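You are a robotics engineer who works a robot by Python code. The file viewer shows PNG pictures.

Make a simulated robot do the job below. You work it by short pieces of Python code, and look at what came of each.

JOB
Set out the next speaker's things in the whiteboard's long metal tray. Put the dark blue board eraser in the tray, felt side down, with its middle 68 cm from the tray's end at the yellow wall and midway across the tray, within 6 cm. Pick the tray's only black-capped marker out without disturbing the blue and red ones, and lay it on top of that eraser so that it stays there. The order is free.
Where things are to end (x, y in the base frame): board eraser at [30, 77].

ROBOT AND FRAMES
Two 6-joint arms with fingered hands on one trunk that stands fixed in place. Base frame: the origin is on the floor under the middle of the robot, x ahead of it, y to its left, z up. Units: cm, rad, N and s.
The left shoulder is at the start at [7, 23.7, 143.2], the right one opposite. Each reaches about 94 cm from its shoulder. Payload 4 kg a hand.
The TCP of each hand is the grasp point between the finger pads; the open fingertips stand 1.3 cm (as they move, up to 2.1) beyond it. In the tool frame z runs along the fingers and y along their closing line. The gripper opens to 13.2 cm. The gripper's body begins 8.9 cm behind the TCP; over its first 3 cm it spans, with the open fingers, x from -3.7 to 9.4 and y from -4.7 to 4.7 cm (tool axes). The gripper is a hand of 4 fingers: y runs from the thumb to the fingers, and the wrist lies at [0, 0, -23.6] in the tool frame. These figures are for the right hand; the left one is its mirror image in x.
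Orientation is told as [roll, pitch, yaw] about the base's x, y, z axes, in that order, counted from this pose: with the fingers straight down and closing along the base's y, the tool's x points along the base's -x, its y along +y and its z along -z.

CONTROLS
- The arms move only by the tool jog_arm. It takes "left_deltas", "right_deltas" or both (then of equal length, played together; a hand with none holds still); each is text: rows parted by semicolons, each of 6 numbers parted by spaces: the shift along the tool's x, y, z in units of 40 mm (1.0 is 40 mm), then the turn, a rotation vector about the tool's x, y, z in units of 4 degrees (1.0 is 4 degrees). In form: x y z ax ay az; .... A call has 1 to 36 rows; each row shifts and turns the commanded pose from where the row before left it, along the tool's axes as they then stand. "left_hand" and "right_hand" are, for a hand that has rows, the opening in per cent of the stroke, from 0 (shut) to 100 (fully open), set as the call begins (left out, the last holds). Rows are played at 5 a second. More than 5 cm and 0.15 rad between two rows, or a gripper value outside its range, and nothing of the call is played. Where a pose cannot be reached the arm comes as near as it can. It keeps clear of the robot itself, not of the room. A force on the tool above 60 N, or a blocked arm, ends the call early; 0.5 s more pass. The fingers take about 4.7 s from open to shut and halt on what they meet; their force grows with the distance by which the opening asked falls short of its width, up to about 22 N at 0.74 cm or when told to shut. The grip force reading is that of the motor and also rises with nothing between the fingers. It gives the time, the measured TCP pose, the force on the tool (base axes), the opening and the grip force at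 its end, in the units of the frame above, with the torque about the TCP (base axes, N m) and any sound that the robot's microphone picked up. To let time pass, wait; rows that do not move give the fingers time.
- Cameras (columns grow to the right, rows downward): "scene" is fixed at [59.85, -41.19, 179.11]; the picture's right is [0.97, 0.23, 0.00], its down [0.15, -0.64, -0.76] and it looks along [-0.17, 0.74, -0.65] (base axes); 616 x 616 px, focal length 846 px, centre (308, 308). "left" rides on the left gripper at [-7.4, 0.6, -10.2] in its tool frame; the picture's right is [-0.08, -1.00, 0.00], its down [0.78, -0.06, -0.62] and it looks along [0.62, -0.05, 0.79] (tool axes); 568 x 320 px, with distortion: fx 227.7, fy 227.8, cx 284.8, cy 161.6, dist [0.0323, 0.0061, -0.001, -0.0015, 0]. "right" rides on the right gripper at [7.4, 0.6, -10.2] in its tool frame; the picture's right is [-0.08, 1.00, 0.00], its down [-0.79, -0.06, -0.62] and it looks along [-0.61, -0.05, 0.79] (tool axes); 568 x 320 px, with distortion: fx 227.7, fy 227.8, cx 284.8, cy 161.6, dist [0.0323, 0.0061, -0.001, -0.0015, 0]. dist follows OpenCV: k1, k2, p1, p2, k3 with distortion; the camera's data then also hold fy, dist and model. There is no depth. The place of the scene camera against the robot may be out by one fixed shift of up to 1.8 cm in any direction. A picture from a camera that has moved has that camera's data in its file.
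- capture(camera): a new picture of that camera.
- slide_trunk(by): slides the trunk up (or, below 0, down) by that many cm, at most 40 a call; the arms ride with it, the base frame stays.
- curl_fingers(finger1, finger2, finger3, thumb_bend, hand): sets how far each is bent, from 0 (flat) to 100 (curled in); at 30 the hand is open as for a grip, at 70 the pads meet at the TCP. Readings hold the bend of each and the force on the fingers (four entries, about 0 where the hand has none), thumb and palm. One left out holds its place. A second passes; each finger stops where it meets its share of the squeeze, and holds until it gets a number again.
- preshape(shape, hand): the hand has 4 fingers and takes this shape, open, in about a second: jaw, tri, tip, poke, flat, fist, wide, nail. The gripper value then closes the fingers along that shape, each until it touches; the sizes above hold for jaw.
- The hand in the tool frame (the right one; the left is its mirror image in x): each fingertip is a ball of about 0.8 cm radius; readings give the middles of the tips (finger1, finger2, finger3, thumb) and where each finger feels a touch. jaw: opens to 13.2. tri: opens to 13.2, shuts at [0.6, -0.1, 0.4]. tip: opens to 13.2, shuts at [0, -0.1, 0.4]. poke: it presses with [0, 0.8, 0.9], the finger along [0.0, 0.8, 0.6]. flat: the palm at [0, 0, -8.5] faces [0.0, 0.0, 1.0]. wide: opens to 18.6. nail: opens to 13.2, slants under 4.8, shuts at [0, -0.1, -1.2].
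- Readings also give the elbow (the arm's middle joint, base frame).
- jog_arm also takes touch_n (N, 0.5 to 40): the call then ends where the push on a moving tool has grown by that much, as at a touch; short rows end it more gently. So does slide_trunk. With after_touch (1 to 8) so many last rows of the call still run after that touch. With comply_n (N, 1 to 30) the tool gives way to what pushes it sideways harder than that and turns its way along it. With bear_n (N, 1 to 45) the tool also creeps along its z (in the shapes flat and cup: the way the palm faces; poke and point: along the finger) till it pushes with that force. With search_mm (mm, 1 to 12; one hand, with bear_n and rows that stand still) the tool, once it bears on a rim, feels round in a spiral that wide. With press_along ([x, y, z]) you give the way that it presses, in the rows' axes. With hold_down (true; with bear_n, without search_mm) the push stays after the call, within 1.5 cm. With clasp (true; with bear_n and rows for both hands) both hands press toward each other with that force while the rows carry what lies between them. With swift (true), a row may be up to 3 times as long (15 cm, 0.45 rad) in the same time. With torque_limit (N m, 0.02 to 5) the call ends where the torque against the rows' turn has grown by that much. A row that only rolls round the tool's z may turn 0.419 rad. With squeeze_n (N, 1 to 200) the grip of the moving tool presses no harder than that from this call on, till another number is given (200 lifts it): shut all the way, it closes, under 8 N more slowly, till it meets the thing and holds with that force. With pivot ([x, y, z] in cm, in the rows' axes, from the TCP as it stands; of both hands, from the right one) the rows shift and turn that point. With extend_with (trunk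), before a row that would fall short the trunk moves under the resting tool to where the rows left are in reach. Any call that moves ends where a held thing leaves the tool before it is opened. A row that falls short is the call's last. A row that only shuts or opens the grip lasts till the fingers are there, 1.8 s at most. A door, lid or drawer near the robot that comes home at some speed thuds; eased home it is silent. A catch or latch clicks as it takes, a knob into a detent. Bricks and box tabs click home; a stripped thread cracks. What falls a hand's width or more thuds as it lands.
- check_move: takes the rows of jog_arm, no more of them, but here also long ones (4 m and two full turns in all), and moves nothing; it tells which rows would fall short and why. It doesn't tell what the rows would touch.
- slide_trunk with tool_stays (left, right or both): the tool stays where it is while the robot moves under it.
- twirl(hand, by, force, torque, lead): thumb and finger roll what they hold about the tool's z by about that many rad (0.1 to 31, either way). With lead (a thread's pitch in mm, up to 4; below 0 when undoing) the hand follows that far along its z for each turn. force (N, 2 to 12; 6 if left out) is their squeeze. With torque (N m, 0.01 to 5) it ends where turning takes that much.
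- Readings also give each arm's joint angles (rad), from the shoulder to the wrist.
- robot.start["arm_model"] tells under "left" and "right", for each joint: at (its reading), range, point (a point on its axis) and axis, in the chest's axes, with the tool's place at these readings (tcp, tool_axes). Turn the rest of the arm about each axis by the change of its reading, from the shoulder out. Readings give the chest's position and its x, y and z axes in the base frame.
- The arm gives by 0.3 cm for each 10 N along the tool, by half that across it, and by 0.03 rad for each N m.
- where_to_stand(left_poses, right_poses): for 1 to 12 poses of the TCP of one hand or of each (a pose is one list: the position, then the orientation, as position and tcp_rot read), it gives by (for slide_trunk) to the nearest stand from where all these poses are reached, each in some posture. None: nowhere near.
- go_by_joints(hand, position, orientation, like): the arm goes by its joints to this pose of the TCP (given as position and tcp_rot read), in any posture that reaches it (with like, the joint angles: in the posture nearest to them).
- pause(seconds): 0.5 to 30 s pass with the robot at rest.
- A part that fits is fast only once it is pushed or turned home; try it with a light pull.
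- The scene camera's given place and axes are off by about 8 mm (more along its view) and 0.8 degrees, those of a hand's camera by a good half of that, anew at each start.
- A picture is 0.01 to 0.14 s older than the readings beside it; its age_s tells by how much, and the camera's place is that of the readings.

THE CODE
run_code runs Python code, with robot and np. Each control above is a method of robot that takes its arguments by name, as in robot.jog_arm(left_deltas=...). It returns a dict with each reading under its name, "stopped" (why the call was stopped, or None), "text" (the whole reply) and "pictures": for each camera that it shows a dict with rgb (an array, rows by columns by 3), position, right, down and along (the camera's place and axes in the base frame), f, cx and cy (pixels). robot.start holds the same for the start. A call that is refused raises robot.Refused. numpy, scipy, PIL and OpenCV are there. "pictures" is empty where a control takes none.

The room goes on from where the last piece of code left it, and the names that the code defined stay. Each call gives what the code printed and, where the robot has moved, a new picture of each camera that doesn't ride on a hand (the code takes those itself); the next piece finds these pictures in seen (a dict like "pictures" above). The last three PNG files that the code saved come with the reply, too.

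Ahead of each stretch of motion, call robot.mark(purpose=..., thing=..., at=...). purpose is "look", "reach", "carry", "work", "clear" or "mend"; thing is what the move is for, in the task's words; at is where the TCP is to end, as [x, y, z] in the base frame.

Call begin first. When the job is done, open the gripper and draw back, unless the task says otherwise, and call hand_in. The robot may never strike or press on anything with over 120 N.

Request:
begin()

```text
The code runs in /workdir/runs/start0.
time_s: 0.0
left_position: [31.11, 43.62, 95.86]
left_tcp_rot: [0.001, 0.001, 0.001]
left_wrist_force: [-0.1, -0.7, 0.2]
left_moment: [0.01, 0.02, 0.01]
left_opening: 13.2
left_grip_force: 0.0
left_shape: jaw
left_bend: [30.0, 30.0, 30.0, 30.0]
left_finger forces: [0.0, 0.0, 0.1, 0.0, 0.0, 0.1]
left_fingertips: [[-2.29, 7.35, 0.53], [-0.01, 7.43, 0.49], [2.26, 7.41, 0.49], [-0.02, -7.68, 0.43]]
left_joint angles: [-0.689, 1.422, 0.0, 2.136, 1.051, -1.075, 2.217]
left_elbow: [5.96, 58.86, 137.2]
right_position: [69.99, -23.71, 111.05]
right_tcp_rot: [0.0, 0.0, 0.0]
right_wrist_force: [0.1, -0.2, -0.3]
right_moment: [0.0, -0.01, 0.05]
right_opening: 13.22
right_grip_force: 0.0
right_shape: jaw
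right_bend: [30.0, 30.0, 30.0, 30.0]
right_finger forces: [0.0, 0.1, 0.0, 0.1, 0.1, 0.0]
right_fingertips: [[2.34, 7.32, 0.47], [0.04, 7.46, 0.5], [-2.26, 7.41, 0.53], [-0.03, -7.43, 0.38]]
right_joint angles: [0.916, 0.0, 0.0, 1.07, 0.0, -1.986, -1.571]
right_elbow: [37.5, -23.64, 123.9]
trunk travel left (down, up): [-91.5, 2.5]
chest position: [0.12, -0.02, 143.26]
chest axes: [[1.0, 0.0001, -0.0003], [-0.0001, 1.0, -0.0001], [0.0003, 0.0001, 1.0]]
at 0 s; pictures: scene
```

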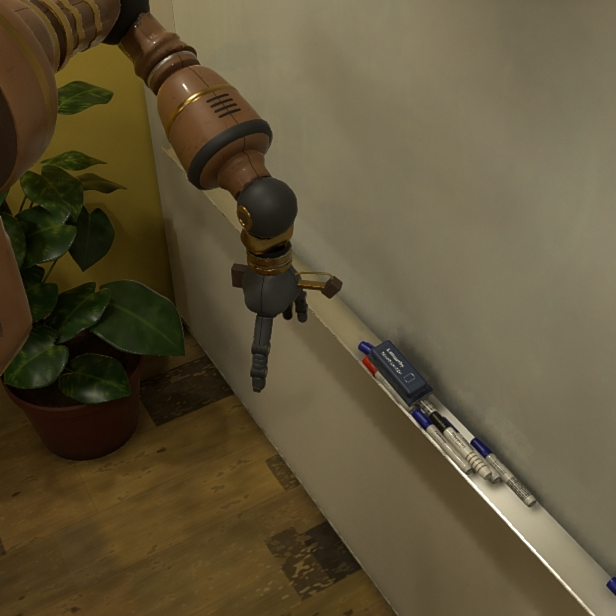

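```python
import numpy as np, cv2
from PIL import Image
s=robot.start
print(s.keys())
print(s['arm_model'])
p=s['pictures']['scene']
print({k:v for k,v in p.items() if k!='rgb'})
im=Image.fromarray(p['rgb'])
im.crop((330,310,616,616)).resize((1144,1224),Image.LANCZOS).save('a.png')
for c in ['left','right']:
    r=robot.capture(camera=c)
    q=r['pictures'][c]
    print({k:v for k,v in q.items() if k!='rgb'})
    Image.fromarray(q['rgb']).resize((1136,640),Image.LANCZOS).save(c+'.png')
```

```text
dict_keys(['stopped', 'text', 'time_s', 'left_position', 'left_tcp_rot', 'left_wrist_force', 'left_moment', 'left_opening', 'left_grip_force', 'left_shape', 'left_bend', 'left_finger forces', 'left_fingertips', 'left_joint angles', 'left_elbow', 'right_position', 'right_tcp_rot', 'right_wrist_force', 'right_moment', 'right_opening', 'right_grip_force', 'right_shape', 'right_bend', 'right_finger forces', 'right_fingertips', 'right_joint angles', 'right_elbow', 'trunk travel left (down, up)', 'chest position', 'chest axes', 'pictures', 'arm_model'])
{'left': {'at': [-0.6901, 1.42157, 0.0, 2.13593, 1.05051, -1.07442, 2.21639], 'range': [[-1.15192, 2.96706], [-0.40143, 2.56563], [0.0, 0.0], [0.03491, 2.51327], [-2.86234, 2.86234], [-2.00713, 2.00713], [-3.00197, 3.00197]], 'point': [[6.96, 16.36, 0.03], [6.96, 23.66, 0.03], [5.94, 34.29, -1.2], [5.98, 59.1, -6.06], [14.7, 55.92, -12.64], [31.01, 43.62, -23.69], [31.01, 43.62, -29.19]], 'axis': [[0.0, -1.0, -0.0001], [0.7714, 0.0001, -0.6363], [0.0, 0.0, 0.0], [-0.6293, -0.1485, -0.7629], [-0.7021, 0.5296, 0.4761], [-0.602, -0.7985, 0.0004], [0.0001, 0.0005, 1.0]], 'slides': [False, False, False, False, False, False, False], 'tcp': [31.0, 43.61, -47.33], 'tool_axes': [[-1.0, 0.0004, 0.0001], [0.0004, 1.0, -0.0005], [-0.0001, -0.0005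, -1.0]]}, 'right': {'at': [0.91612, 0.0, 0.0, 1.06919, 0.0, -1.98549, -1.5708], 'range': [[-1.15192, 2.96706], [-0.40143, 2.56563], [0.0, 0.0], [0.03491, 2.51327], [-2.86234, 2.86234], [-2.00713, 2.00713], [-3.00197, 3.00197]], 'point': [[6.96, -16.39, 0.03], [6.96, -23.69, 0.03], [15.49, -23.69, -6.52], [37.3, -23.69, -19.31], [48.56, -23.69, -17.76], [69.82, -23.69, -8.4], [69.82, -23.69, -13.9]], 'axis': [[0.0, -1.0, -0.0001], [-0.6086, 0.0001, -0.7935], [0.0, 0.0, 0.0], [-0.0001, -1.0, -0.0001], [0.9151, -0.0001, 0.4031], [-0.0001, -1.0, -0.0001], [0.0003, 0.0001, -1.0]], 'slides': [False, False, False, False, False, False, False], 'tcp': [69.83, -23.69, -32.03], 'tool_axes': [[-1.0, 0.0001, -0.0003], [0.0001, 1.0, 0.0001], [0.0003, 0.0001, -1.0]]}}
{'position': array([ 59.85, -41.19, 179.11]), 'right': array([0.9736, 0.2284, 0.    ]), 'down': array([ 0.1493, -0.6366, -0.7566]), 'along': array([-0.1728,  0.7366, -0.6538]), 'f': 846.2, 'cx': 308.0, 'cy': 308.0, 'age_s': 0.083}
{'position': array([ 38.49,  44.06, 106.01]), 'right': array([ 0.0776, -0.997 , -0.0012]), 'down': array([-0.7851, -0.0618,  0.6163]), 'along': array([-0.6146, -0.0469, -0.7875]), 'f': 227.7, 'cx': 284.8, 'cy': 161.6, 'fy': 227.8, 'dist': array([ 0.0323,  0.0061, -0.001 , -0.0015,  0.    ]), 'model': 'radial', 'age_s': 0.062}
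{'position': array([ 62.49, -23.09, 121.31]), 'right': array([7.850e-02, 9.969e-01, 8.000e-04]), 'down': array([ 0.7833, -0.0622,  0.6186]), 'along': array([ 0.6167, -0.0479, -0.7857]), 'f': 227.7, 'cx': 284.8, 'cy': 161.6, 'fy': 227.8, 'dist': array([ 0.0323,  0.0061, -0.001 , -0.0015,  0.    ]), 'model': 'radial', 'age_s': 0.078}
at 0 s; pictures: a.png, left.png, right.png
```

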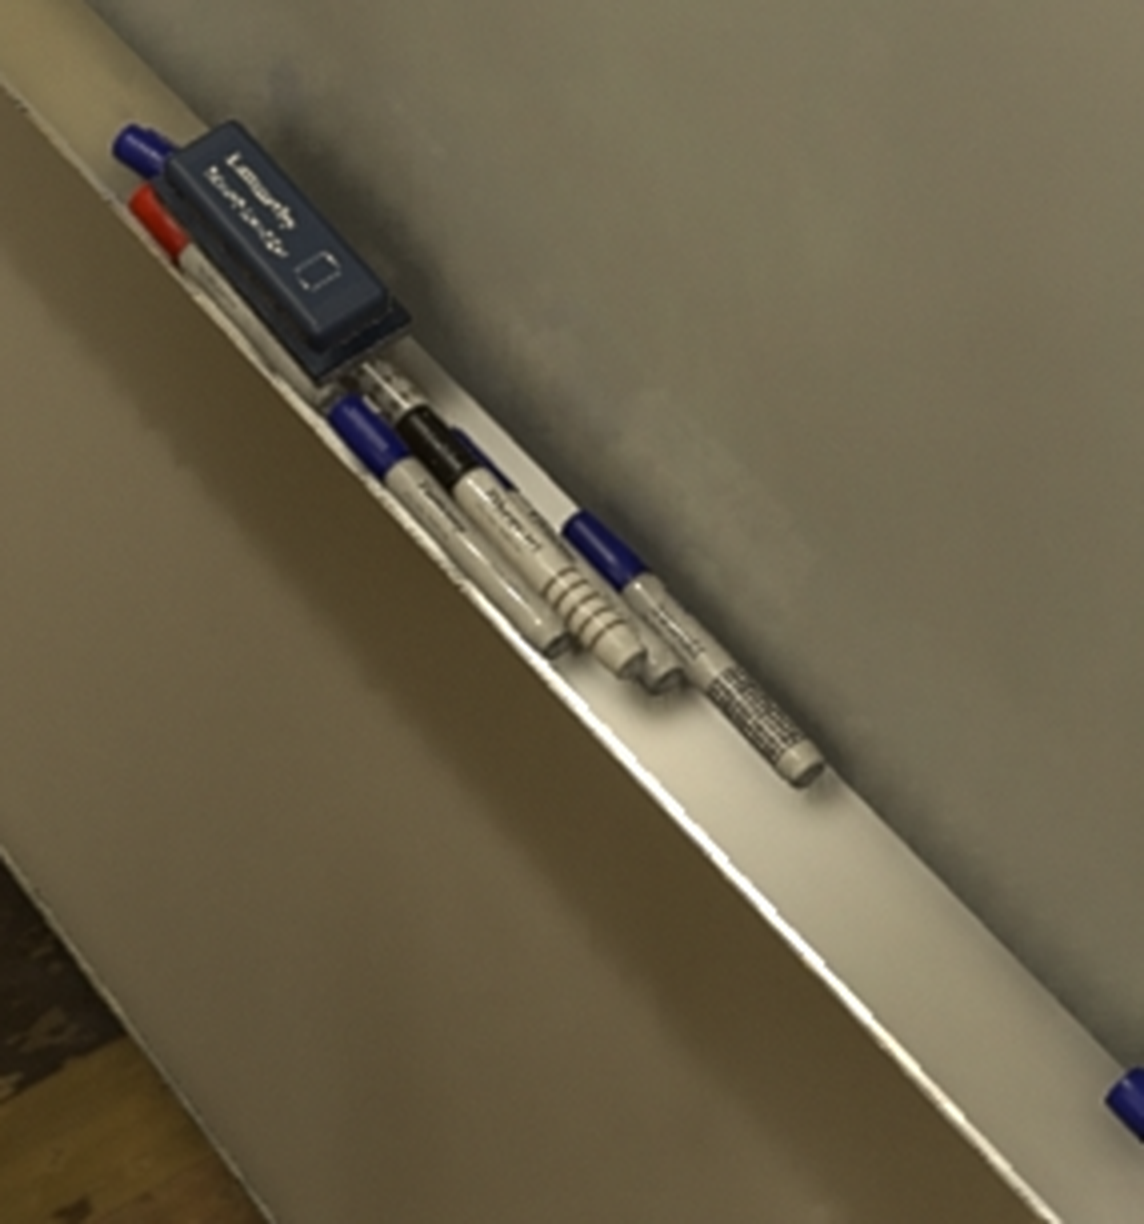

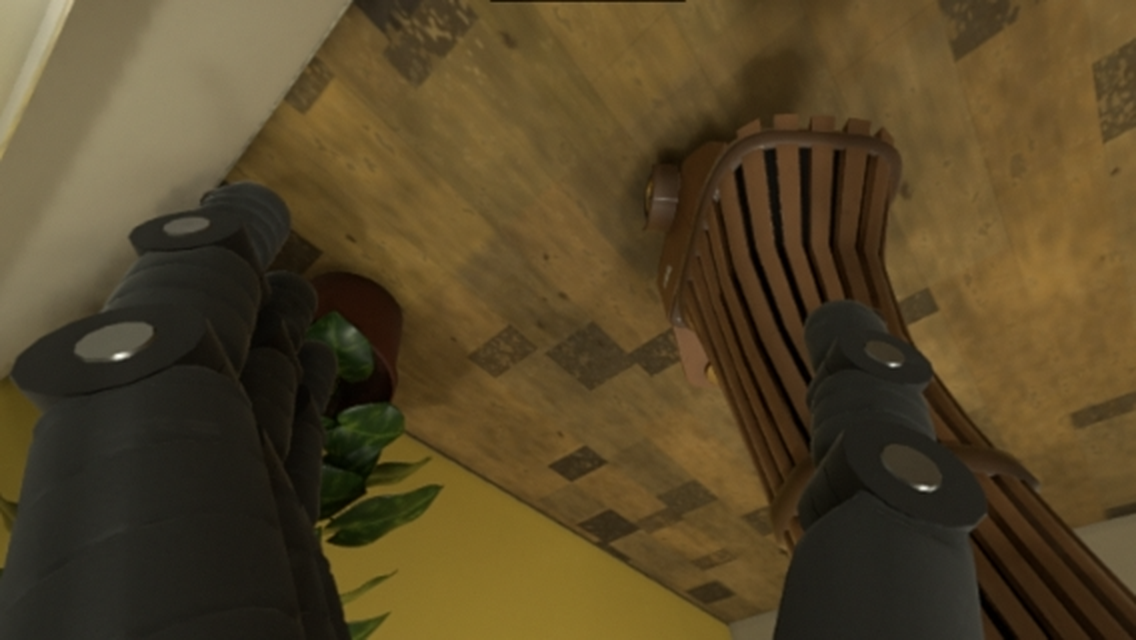

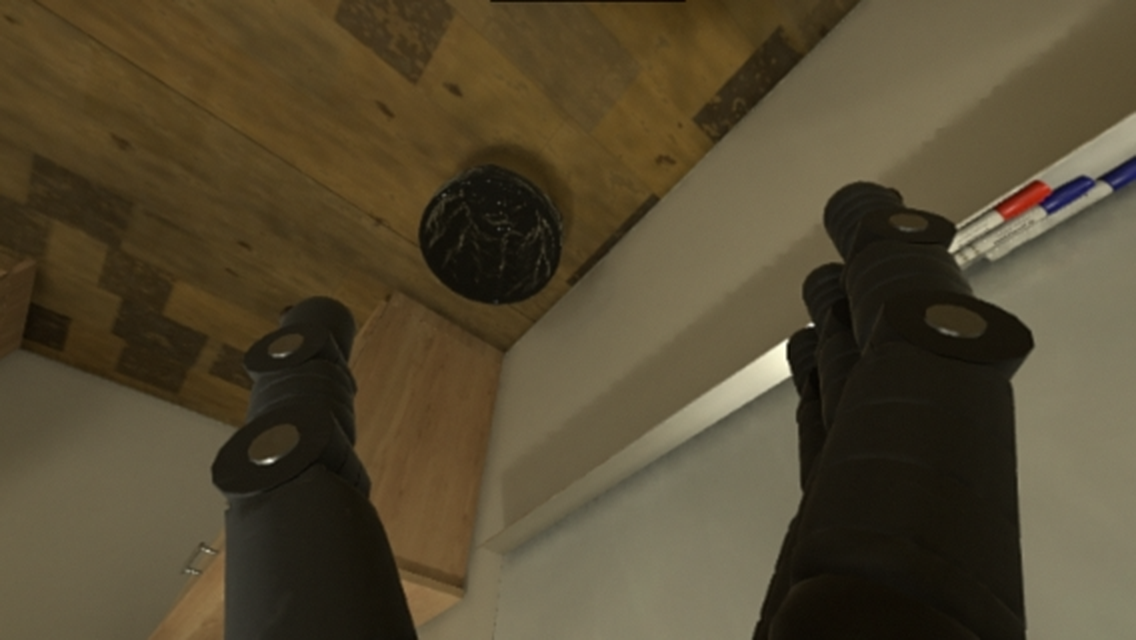

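```python
from scipy.spatial.transform import Rotation as Rot
S0=s['pictures']['scene']
L0=robot.capture(camera='left')['pictures']['left']
R0=robot.capture(camera='right')['pictures']['right']
def ray(c,u,v):
    if 'dist' in c:
        K=np.array([[c['f'],0,c['cx']],[0,c['fy'],c['cy']],[0,0,1]])
        x,y=cv2.undistortPoints(np.array([[[u,v]]],float),K,np.array(c['dist']))[0,0]
    else:
        x=(u-c['cx'])/c['f'];y=(v-c['cy'])/c['f']
    d=c['along']+x*c['right']+y*c['down']
    return d/np.linalg.norm(d)
def atz(c,u,v,z):
    d=ray(c,u,v);return c['position']+d*(z-c['position'][2])/d[2]
def proj(c,P):
    P=np.atleast_2d(np.array(P,float))-c['position']
    X=np.stack([P@c['right'],P@c['down'],P@c['along']],1)
    if 'dist' in c:
        K=np.array([[c['f'],0,c['cx']],[0,c['fy'],c['cy']],[0,0,1]])
        return cv2.projectPoints(X,np.zeros(3),np.zeros(3),K,np.array(c['dist']))[0][:,0]
    return np.stack([c['cx']+c['f']*X[:,0]/X[:,2],c['cy']+c['f']*X[:,1]/X[:,2]],1)
def zoom(c,box,k,name,pts=None,grid=10,gamma=1.0):
    rgb=c['rgb'] if isinstance(c,dict) else c
    if gamma!=1: rgb=(255*(rgb/255.)**gamma)
    rgb=np.clip(rgb,0,255).astype(np.uint8)
    x0,y0,x1,y1=box
    a=np.array(Image.fromarray(rgb).crop(box).resize((int((x1-x0)*k),int((y1-y0)*k)),Image.BICUBIC)).copy()
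    if grid:
        for x in range((x0//grid+1)*grid,x1,grid):
            X=int((x-x0+.5)*k);cv2.line(a,(X,0),(X,8),(0,255,255),1)
            if x%(2*grid)==0: cv2.putText(a,str(x),(X-12,20),0,.4,(0,255,255),1)
        for y in range((y0//grid+1)*grid,y1,grid):
            Y=int((y-y0+.5)*k);cv2.line(a,(0,Y),(8,Y),(0,255,255),1)
            if y%(2*grid)==0: cv2.putText(a,str(y),(10,Y+4),0,.4,(0,255,255),1)
    if pts is not None:
        for u,v in pts:
            cv2.circle(a,(int((u-x0+.5)*k),int((v-y0+.5)*k)),3,(0,255,0),-1)
    Image.fromarray(a).save(name)
def avg(cam,n=6):
    qs=[robot.capture(camera=cam)['pictures'][cam] for i in range(n)]
    q=dict(qs[-1]);q['rgb']=np.mean([x['rgb'] for x in qs],0);return q
S0=avg('scene',8)
zoom(S0,(0,0,616,616),2,'a.png',grid=20,gamma=.75)
zoom(S0,(130,100,370,380),4,'b.png',gamma=.75)
zoom(S0,(345,325,545,525),6,'c.png',gamma=.7)
print(robot.capture(camera='scene')['text'][:200])
```

```text
taken
at 0 s; pictures: a.png, b.png, c.png
```

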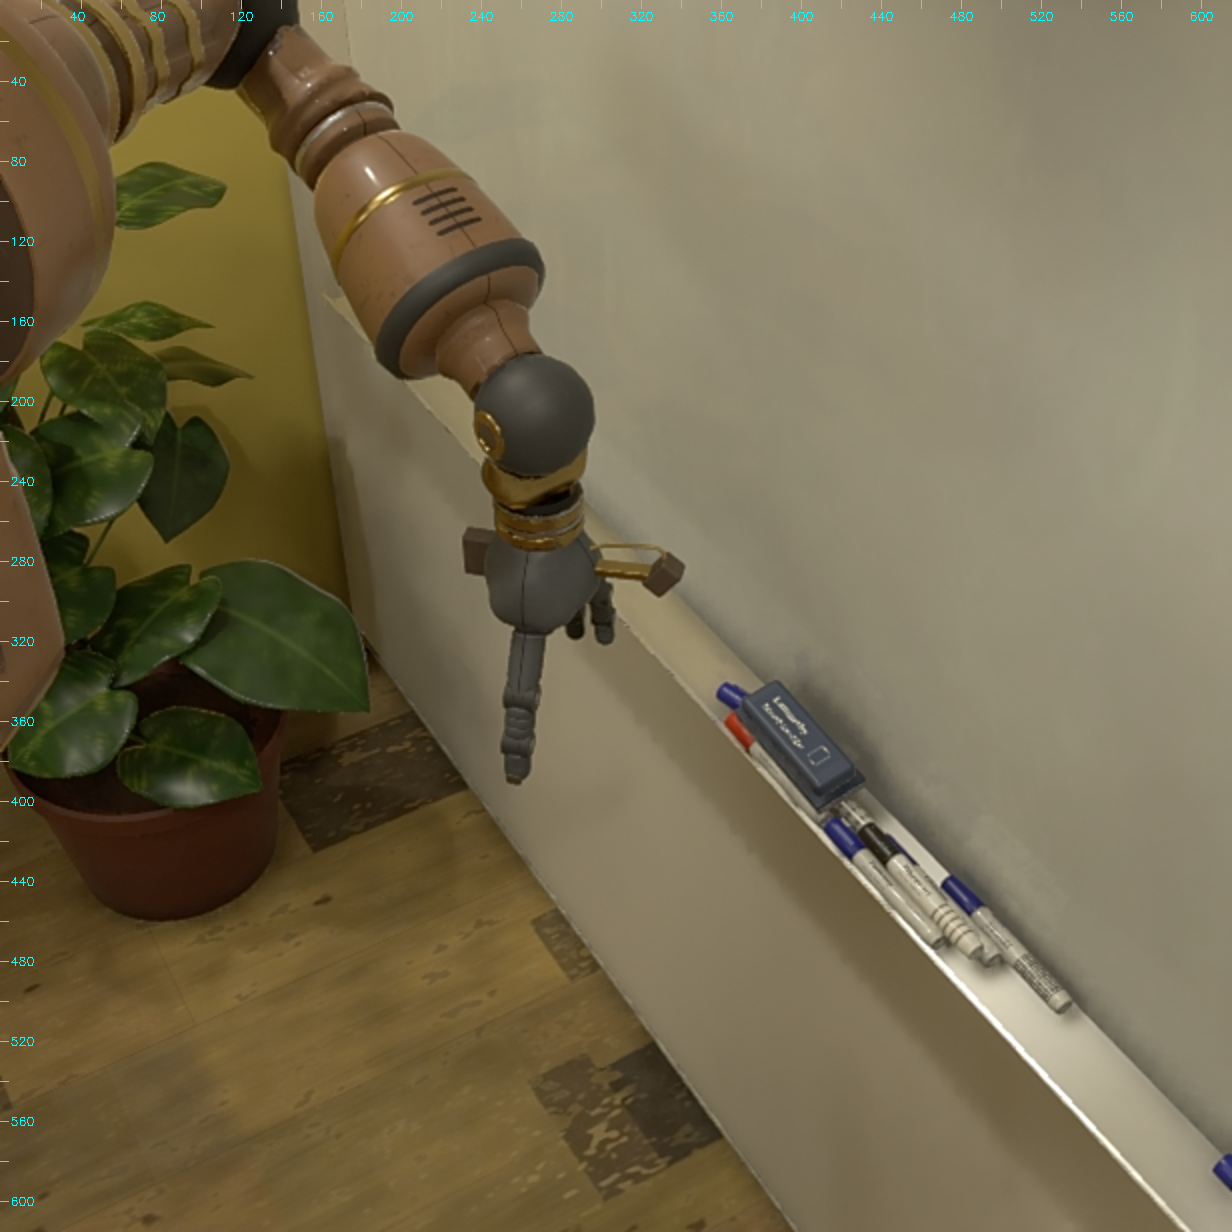

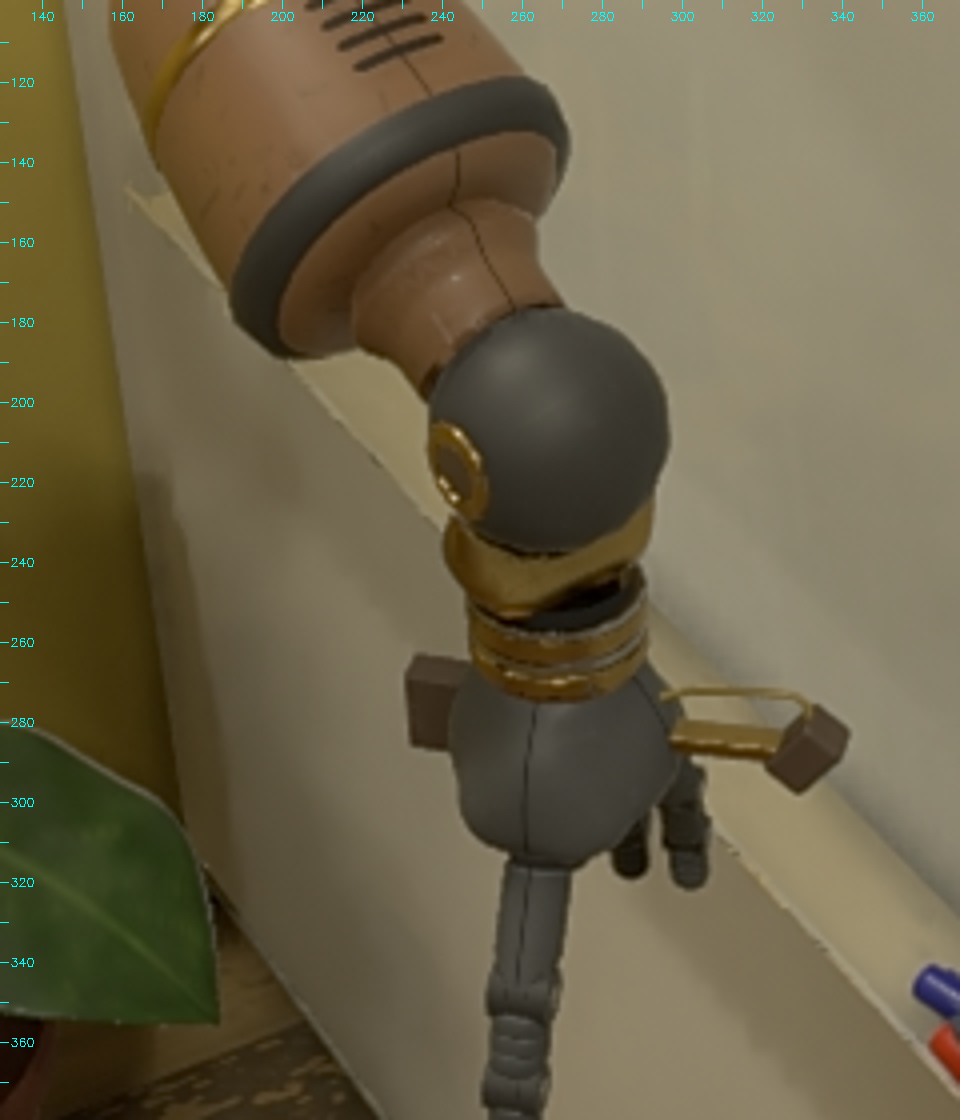

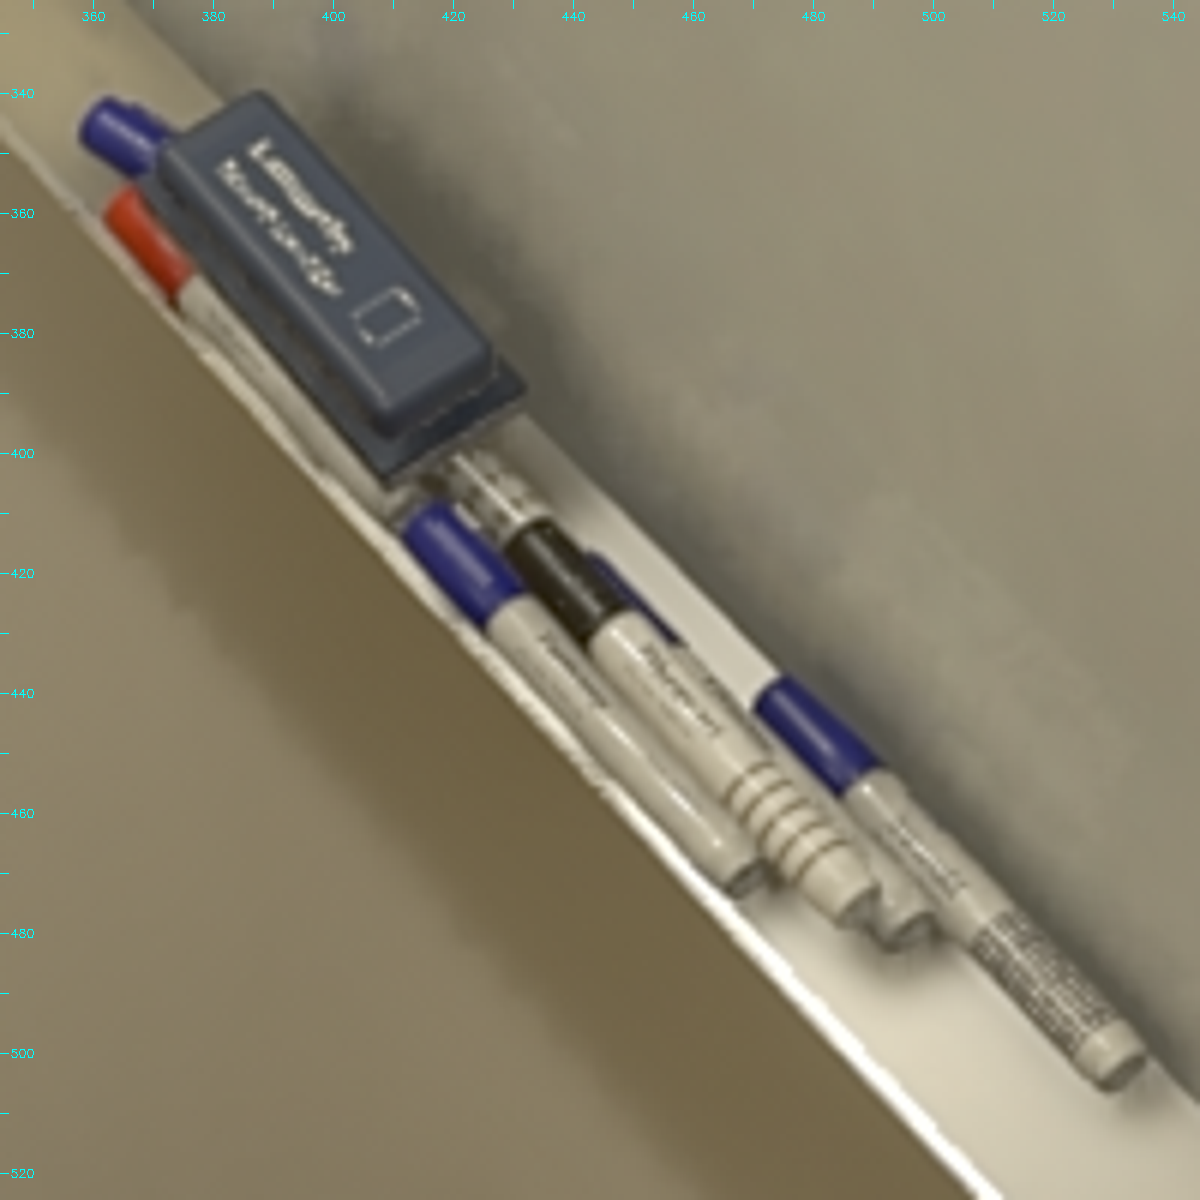

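```python
L0=avg('left');R0=avg('right')
for uv in [(185,327),(399,615)]: print(atz(S0,*uv,0))
for uv in [(176,0),(111,90)]: print('L',atz(L0,*uv,0))
for uv in [(430,0),(252,176)]: print('R',atz(R0,*uv,0))
for z in [80,85,90,95]:
    print(z)
    for uv in [(162,148),(310,310),(510,524),(594,615),(293,250),(430,393),(545,508)]: print('  ',uv,atz(S0,*uv,z).round(1))
zoom(R0,(368,0,568,200),6,'a.png',gamma=.8)
zoom(L0,(0,0,200,200),5,'b.png',gamma=.8)
zoom(R0,(220,130,420,320),5,'c.png',gamma=.8)
print(proj(S0,[[31.11,43.62-7.68,95.86-.43],[31.11+2.29,43.62+7.35,95.86-.5],[31.11,43.62+7.35,95.86-.5],[31.11,43.62,95.86+23.6],[38.49,44.06,106.01]]))
```

```text
[-23.18236139 142.81137785   0.        ]
[57.16156383 61.11058424  0.        ]
L [28.92573453 84.13634409  0.        ]
L [ -8.51165684 121.54122541   0.        ]
R [7.52546023e+01 3.82917116e+01 1.42108547e-14]
R [168.87835253 -54.80668811   0.        ]
80
   (162, 148) [-11.8 117.5  80. ]
   (310, 310) [34.1 70.  80. ]
   (510, 524) [71.3 32.4 80. ]
   (594, 615) [82.3 21.  80. ]
   (293, 250) [26.9 86.6 80. ]
   (430, 393) [57.5 54.6 80. ]
   (545, 508) [75.9 36.2 80. ]
85
   (162, 148) [ -8.1 109.5  85. ]
   (310, 310) [35.4 64.4 85. ]
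   (510, 524) [70.7 28.7 85. ]
   (594, 615) [81.2 17.9 85. ]
   (293, 250) [28.5 80.2 85. ]
   (430, 393) [57.6 49.8 85. ]
   (545, 508) [75.1 32.3 85. ]
90
   (162, 148) [ -4.5 101.5  90. ]
   (310, 310) [36.7 58.8 90. ]
   (510, 524) [70.1 25.  90. ]
   (594, 615) [80.  14.8 90. ]
   (293, 250) [30.2 73.7 90. ]
   (430, 393) [57.7 45.  90. ]
   (545, 508) [74.3 28.4 90. ]
95
   (162, 148) [-0.9 93.4 95. ]
   (310, 310) [38.  53.2 95. ]
   (510, 524) [69.6 21.2 95. ]
   (594, 615) [78.9 11.6 95. ]
   (293, 250) [31.9 67.3 95. ]
   (430, 393) [57.8 40.1 95. ]
   (545, 508) [73.5 24.5 95. ]
[[232.70895395 380.06341897]
 [276.72016474 312.97037549]
 [262.03240325 310.68774287]
 [239.54283245 203.45588637]
 [298.18881664 292.06704921]]
at 0 s; pictures: a.png, b.png, c.png
```

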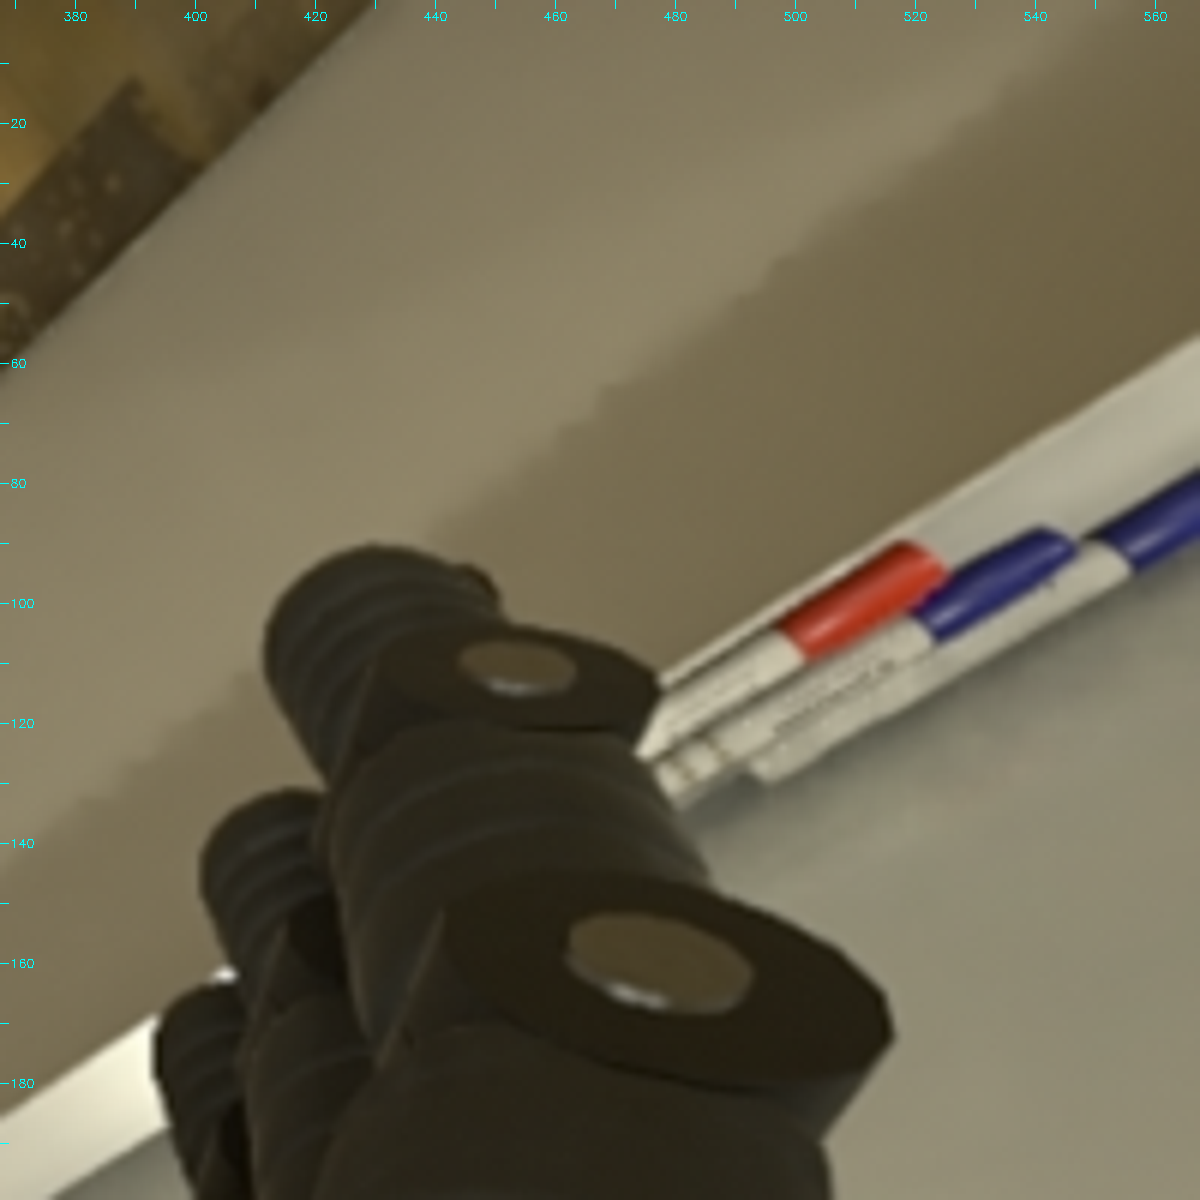

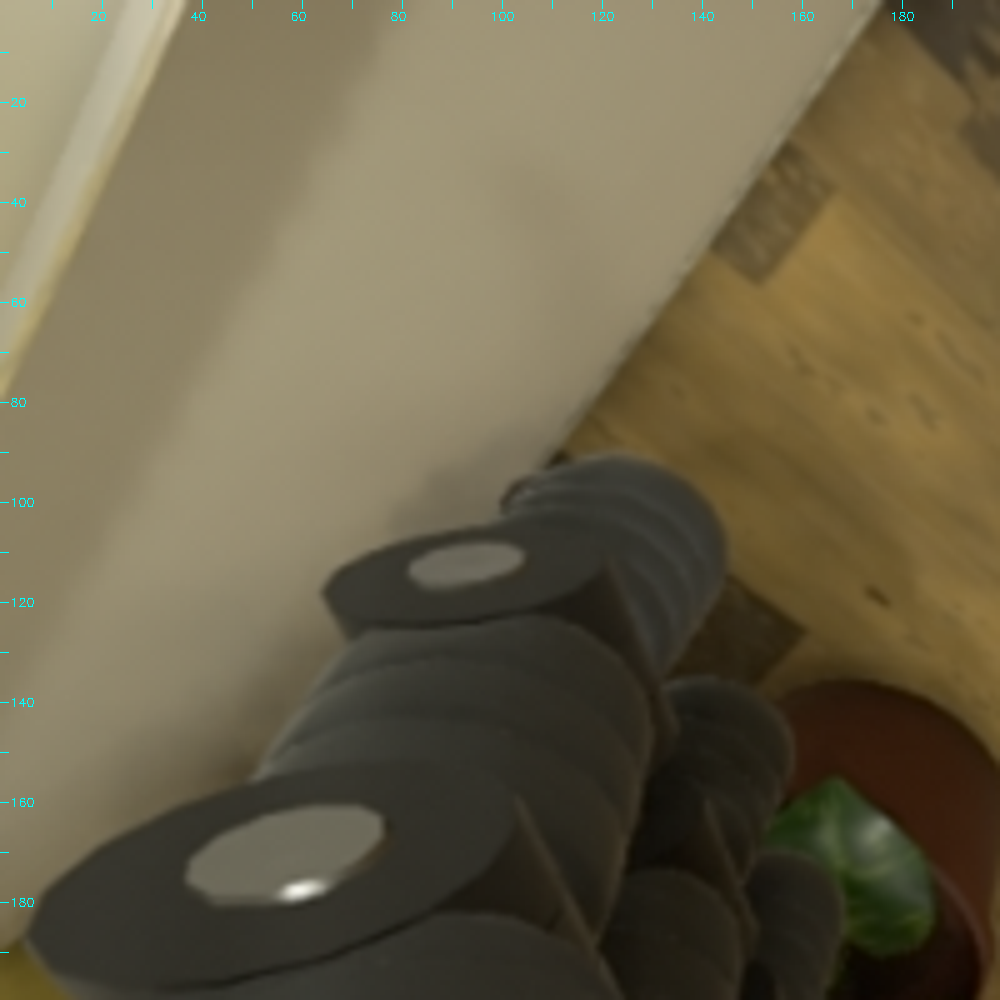

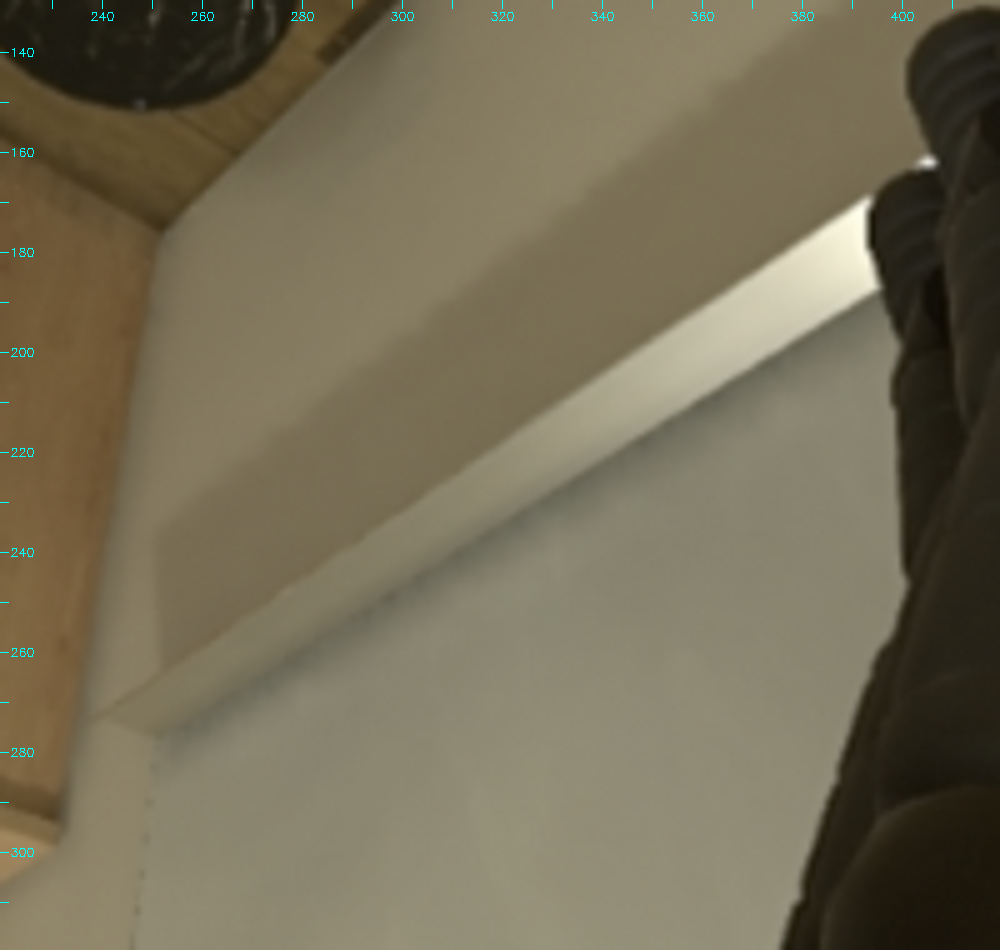

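```python
R0T=np.array([[-1,0,0],[0,1,0],[0,0,-1]],float)
def Rm(rpy): return Rot.from_euler('xyz',rpy).as_matrix()@R0T
def rpy(R): return Rot.from_matrix(R@R0T.T).as_euler('xyz')
def tips(r,h='left'):
    return np.array(r[h+'_position'])+np.array(r[h+'_fingertips'])@Rm(r[h+'_tcp_rot']).T
print(proj(L0,tips(s)),proj(R0,tips(s,'right')))
zoom(L0,(60,60,500,260),3,'a.png',pts=proj(L0,tips(s)),gamma=.6)
zoom(R0,(100,60,540,260),3,'b.png',pts=proj(R0,tips(s,'right')),gamma=.6)
zoom(S0,(220,160,360,400),5,'c.png',gamma=.6)
N=np.array([1,1,0])/2**.5;T=np.array([1,-1,0])/2**.5;Z=np.array([0,0,1.])
W=np.stack([T,N,Z],1)
def tnz(P): return np.array(P)@W
def xyz(q): return np.array(q)@W.T
for c,uvs in [(L0,[(35.5,0),(1,79)]),(R0,[(567,55.5),(478,112),(392,169),(240,272)]),(S0,[(162,149),(310,312),(507,524),(591,615)])]:
    for uv in uvs: print(uv,[tnz(atz(c,*uv,z)).round(1) for z in (80,85)])
```

```text
[[134.00073737  99.2639887 ]
 [146.39163693 139.60578896]
 [158.00657948 171.3039901 ]
 [415.56419003 157.17003421]] [[429.45647008  99.81215458]
 [418.37558476 139.12871014]
 [406.59984714 170.41416412]
 [156.57398137 158.37882578]]
(35.5, 0) [array([-22.2,  71.3,  80. ]), array([-18.7,  68.8,  85. ])]
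(1, 79) [array([-33.1,  71.3,  80. ]), array([-27.5,  68.8,  85. ])]
(567, 55.5) [array([39. , 69.7, 80. ]), array([41.6, 64.6, 85. ])]
(478, 112) [array([51.7, 69.6, 80. ]), array([52.8, 64.5, 85. ])]
(392, 169) [array([70.5, 69.7, 80. ]), array([69.3, 64.6, 85. ])]
(240, 272) [array([135.2,  70.1,  80. ]), array([126.2,  65. ,  85. ])]
(162, 149) [array([-91. ,  74.6,  80. ]), array([-82.8,  71.5,  85. ])]
(310, 312) [array([-24.9,  73.4,  80. ]), array([-20.1,  70.3,  85. ])]
(507, 524) [array([27.3, 72.9, 80. ]), array([29.5, 69.9, 85. ])]
(591, 615) [array([43.1, 72.8, 80. ]), array([44.6, 69.8, 85. ])]
at 0 s; pictures: a.png, b.png, c.png
```

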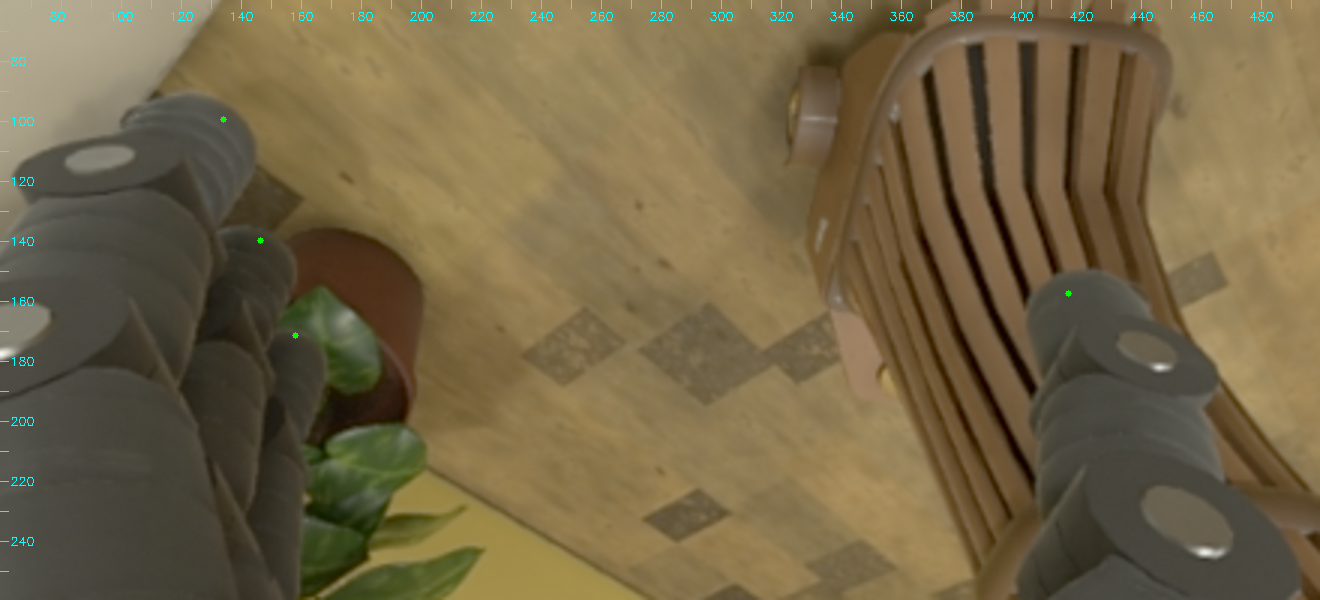

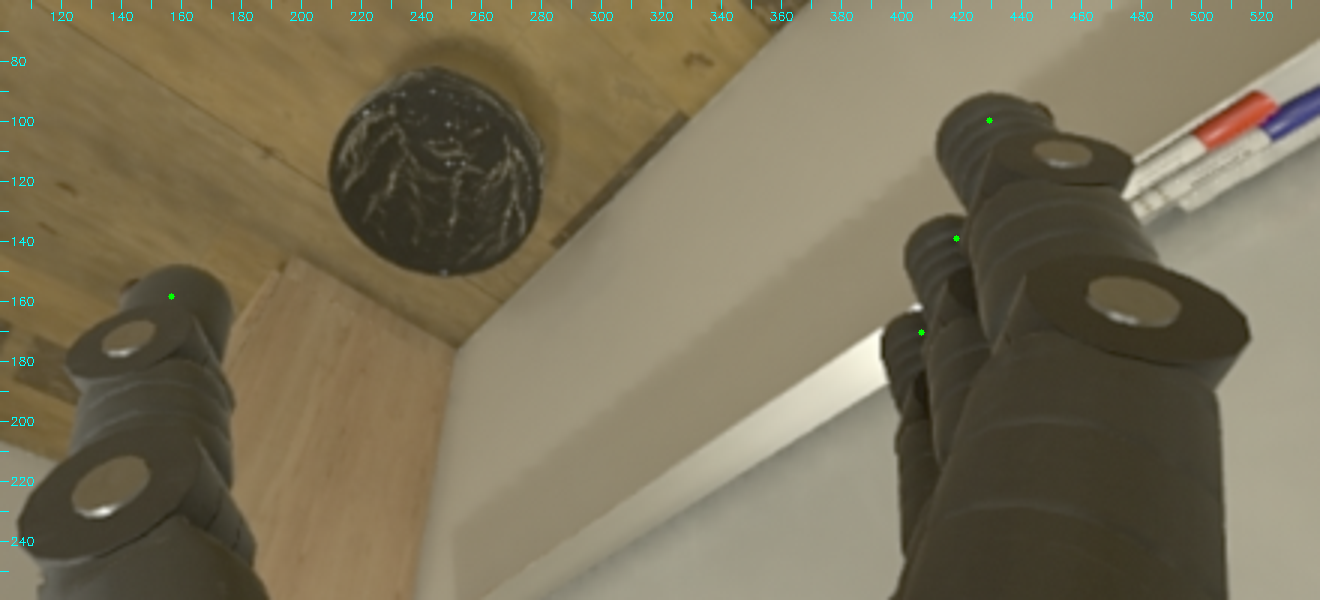

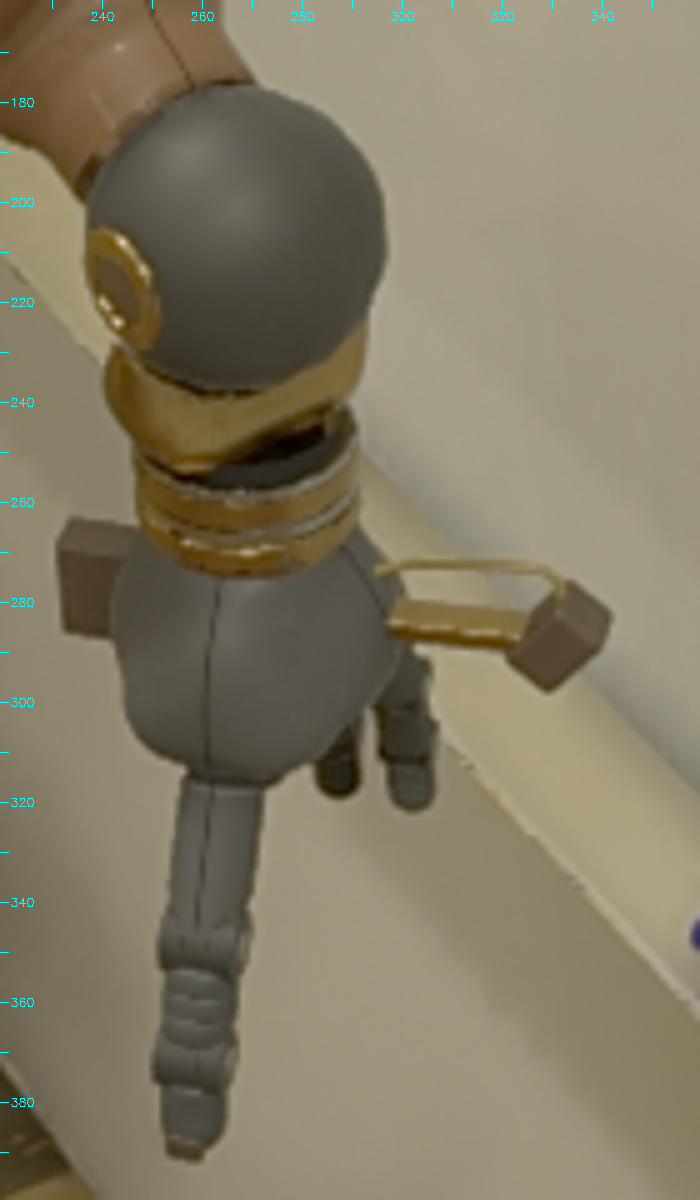

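```python
from scipy.optimize import least_squares
def adj(c,x):
    # x: shift (cam axes, cm), rot (cam axes, rad)
    A=np.stack([c['right'],c['down'],c['along']],1)
    B=A@Rot.from_rotvec(x[3:6]).as_matrix()
    q=dict(c);q['position']=c['position']+A@x[:3];q['right'],q['down'],q['along']=B.T
    return q
tp=tips(s)
spts=[(tp[3],(257.5,385)),(tp[0],(302,318)),(tp[1],(287,316)),(np.array(s['left_position'])+[0,0,23.6],(266.7,207))]
def lres(c,uv,P0,d):
    r=ray(c,*uv);n=np.cross(P0-c['position'],d);n/=np.linalg.norm(n);return r@n*c['f']
def res(x):
    cs=adj(S0,x[:6]);cl=adj(L0,x[6:12]);cr=adj(R0,x[12:18])
    nf,zf,nw,a=x[18:22];d=T*np.cos(a)+N*np.sin(a)
    o=list(x[:3]/1.3)+list(x[3:6]/.01)+list(x[6:9]/.3)+list(x[9:12]/.006)+list(x[12:15]/.3)+list(x[15:18]/.006)
    for P,uv in spts:o+=list((proj(cs,P)[0]-uv)/1.0)
    for c,uvs in [(cl,[(35.5,0),(1,79)]),(cr,[(567,55.5),(478,112),(392,169),(240,272)]),(cs,[(162,150),(310,312),(507,524),(591,615)])]:
        for uv in uvs:o.append(lres(c,uv,xyz([0,nf,zf]),d))
    for c,uvs in [(cl,[(176,0),(111,90)]),(cr,[(429,0),(252,176)]),(cs,[(185,327),(399,615)])]:
        for uv in uvs:o.append(lres(c,uv,xyz([0,nw,0]),d))
    return np.array(o)
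x0=np.r_[np.zeros(18),72,77,80,0]
f=least_squares(res,x0);print(f.x.round(3),f.fun.round(1))
CS=adj(S0,f.x[:6]);zf=f.x[19]
for uv in [(293,250),(430,393),(545,508)]: print('back',tnz(atz(CS,*uv,zf)).round(1))
print('end',tnz(atz(CS,162,148,zf+.5)), tnz([30,77,0]))
for z in [zf+4,zf+5]:
  print([tnz(atz(CS,*uv,z)).round(1) for uv in [(371,349),(388,339.5),(426,383),(408,394)]])
print('base',[tnz(atz(CS,*uv,zf+2.5)).round(1) for uv in [(367,355),(432,388),(409,403)]])
print('black',[tnz(atz(CS,*uv,zf+2.4)).round(1) for uv in [(433,414),(487,476)]])
print('blue',[tnz(atz(CS,*uv,zf+1)).round(1) for uv in [(416,412),(468,471),(495,479),(474,441),(531,503)]])
```

```text
[-1.3240e+00 -2.0600e-01  6.5400e-01  4.0000e-03 -1.9000e-02 -5.0000e-03
  1.6800e-01  4.0000e-02  2.6400e-01  2.0000e-03 -0.0000e+00 -0.0000e+00
 -1.7000e-02 -5.3000e-02  4.4000e-02 -0.0000e+00  0.0000e+00  1.0000e-03
  7.2474e+01  7.7030e+01  8.0316e+01  2.0000e-03] [-1.  -0.2  0.5  0.4 -1.9 -0.5  0.6  0.1  0.9  0.4 -0.  -0.1 -0.1 -0.2
  0.1 -0.   0.1  0.2  0.4  0.2 -0.6 -0.  -0.1 -0.9 -0.3  0.9 -0.6 -0.4
 -0.4  0.1 -0.1 -0.2 -0.5  0.9  0.2  0.4  0.7  0.5  0.5  0.1  0.5 -1.1]
back [-49.3  79.1  77. ]
back [-3.3 78.6 77. ]
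back [23.7 79.  77. ]
end [-99.86877799  72.44302007  77.53000139] [-33.23401872  75.66042559   0.        ]
[array([-13.7,  73.7,  81. ]), array([-14.2,  77.5,  81. ]), array([-2.5, 76.8, 81. ]), array([-2. , 72.9, 81. ])]
[array([-12.8,  73.1,  82. ]), array([-13.3,  76.9,  82. ]), array([-1.8, 76.2, 82. ]), array([-1.3, 72.3, 82. ])]
base [array([-14.1,  73.3,  79.5]), array([-2.2, 78. , 79.5]), array([-1.5, 72.8, 79.5])]
black [array([ 2.3, 74.7, 79.4]), array([16.2, 74.1, 79.4])]
blue [array([-0.4, 73.6, 78. ]), array([13.2, 73.1, 78. ]), array([16.4, 75.6, 78. ]), array([ 9.1, 77.6, 78. ]), array([22.4, 77.2, 78. ])]
at 0 s; pictures: none, as the robot has not moved
```

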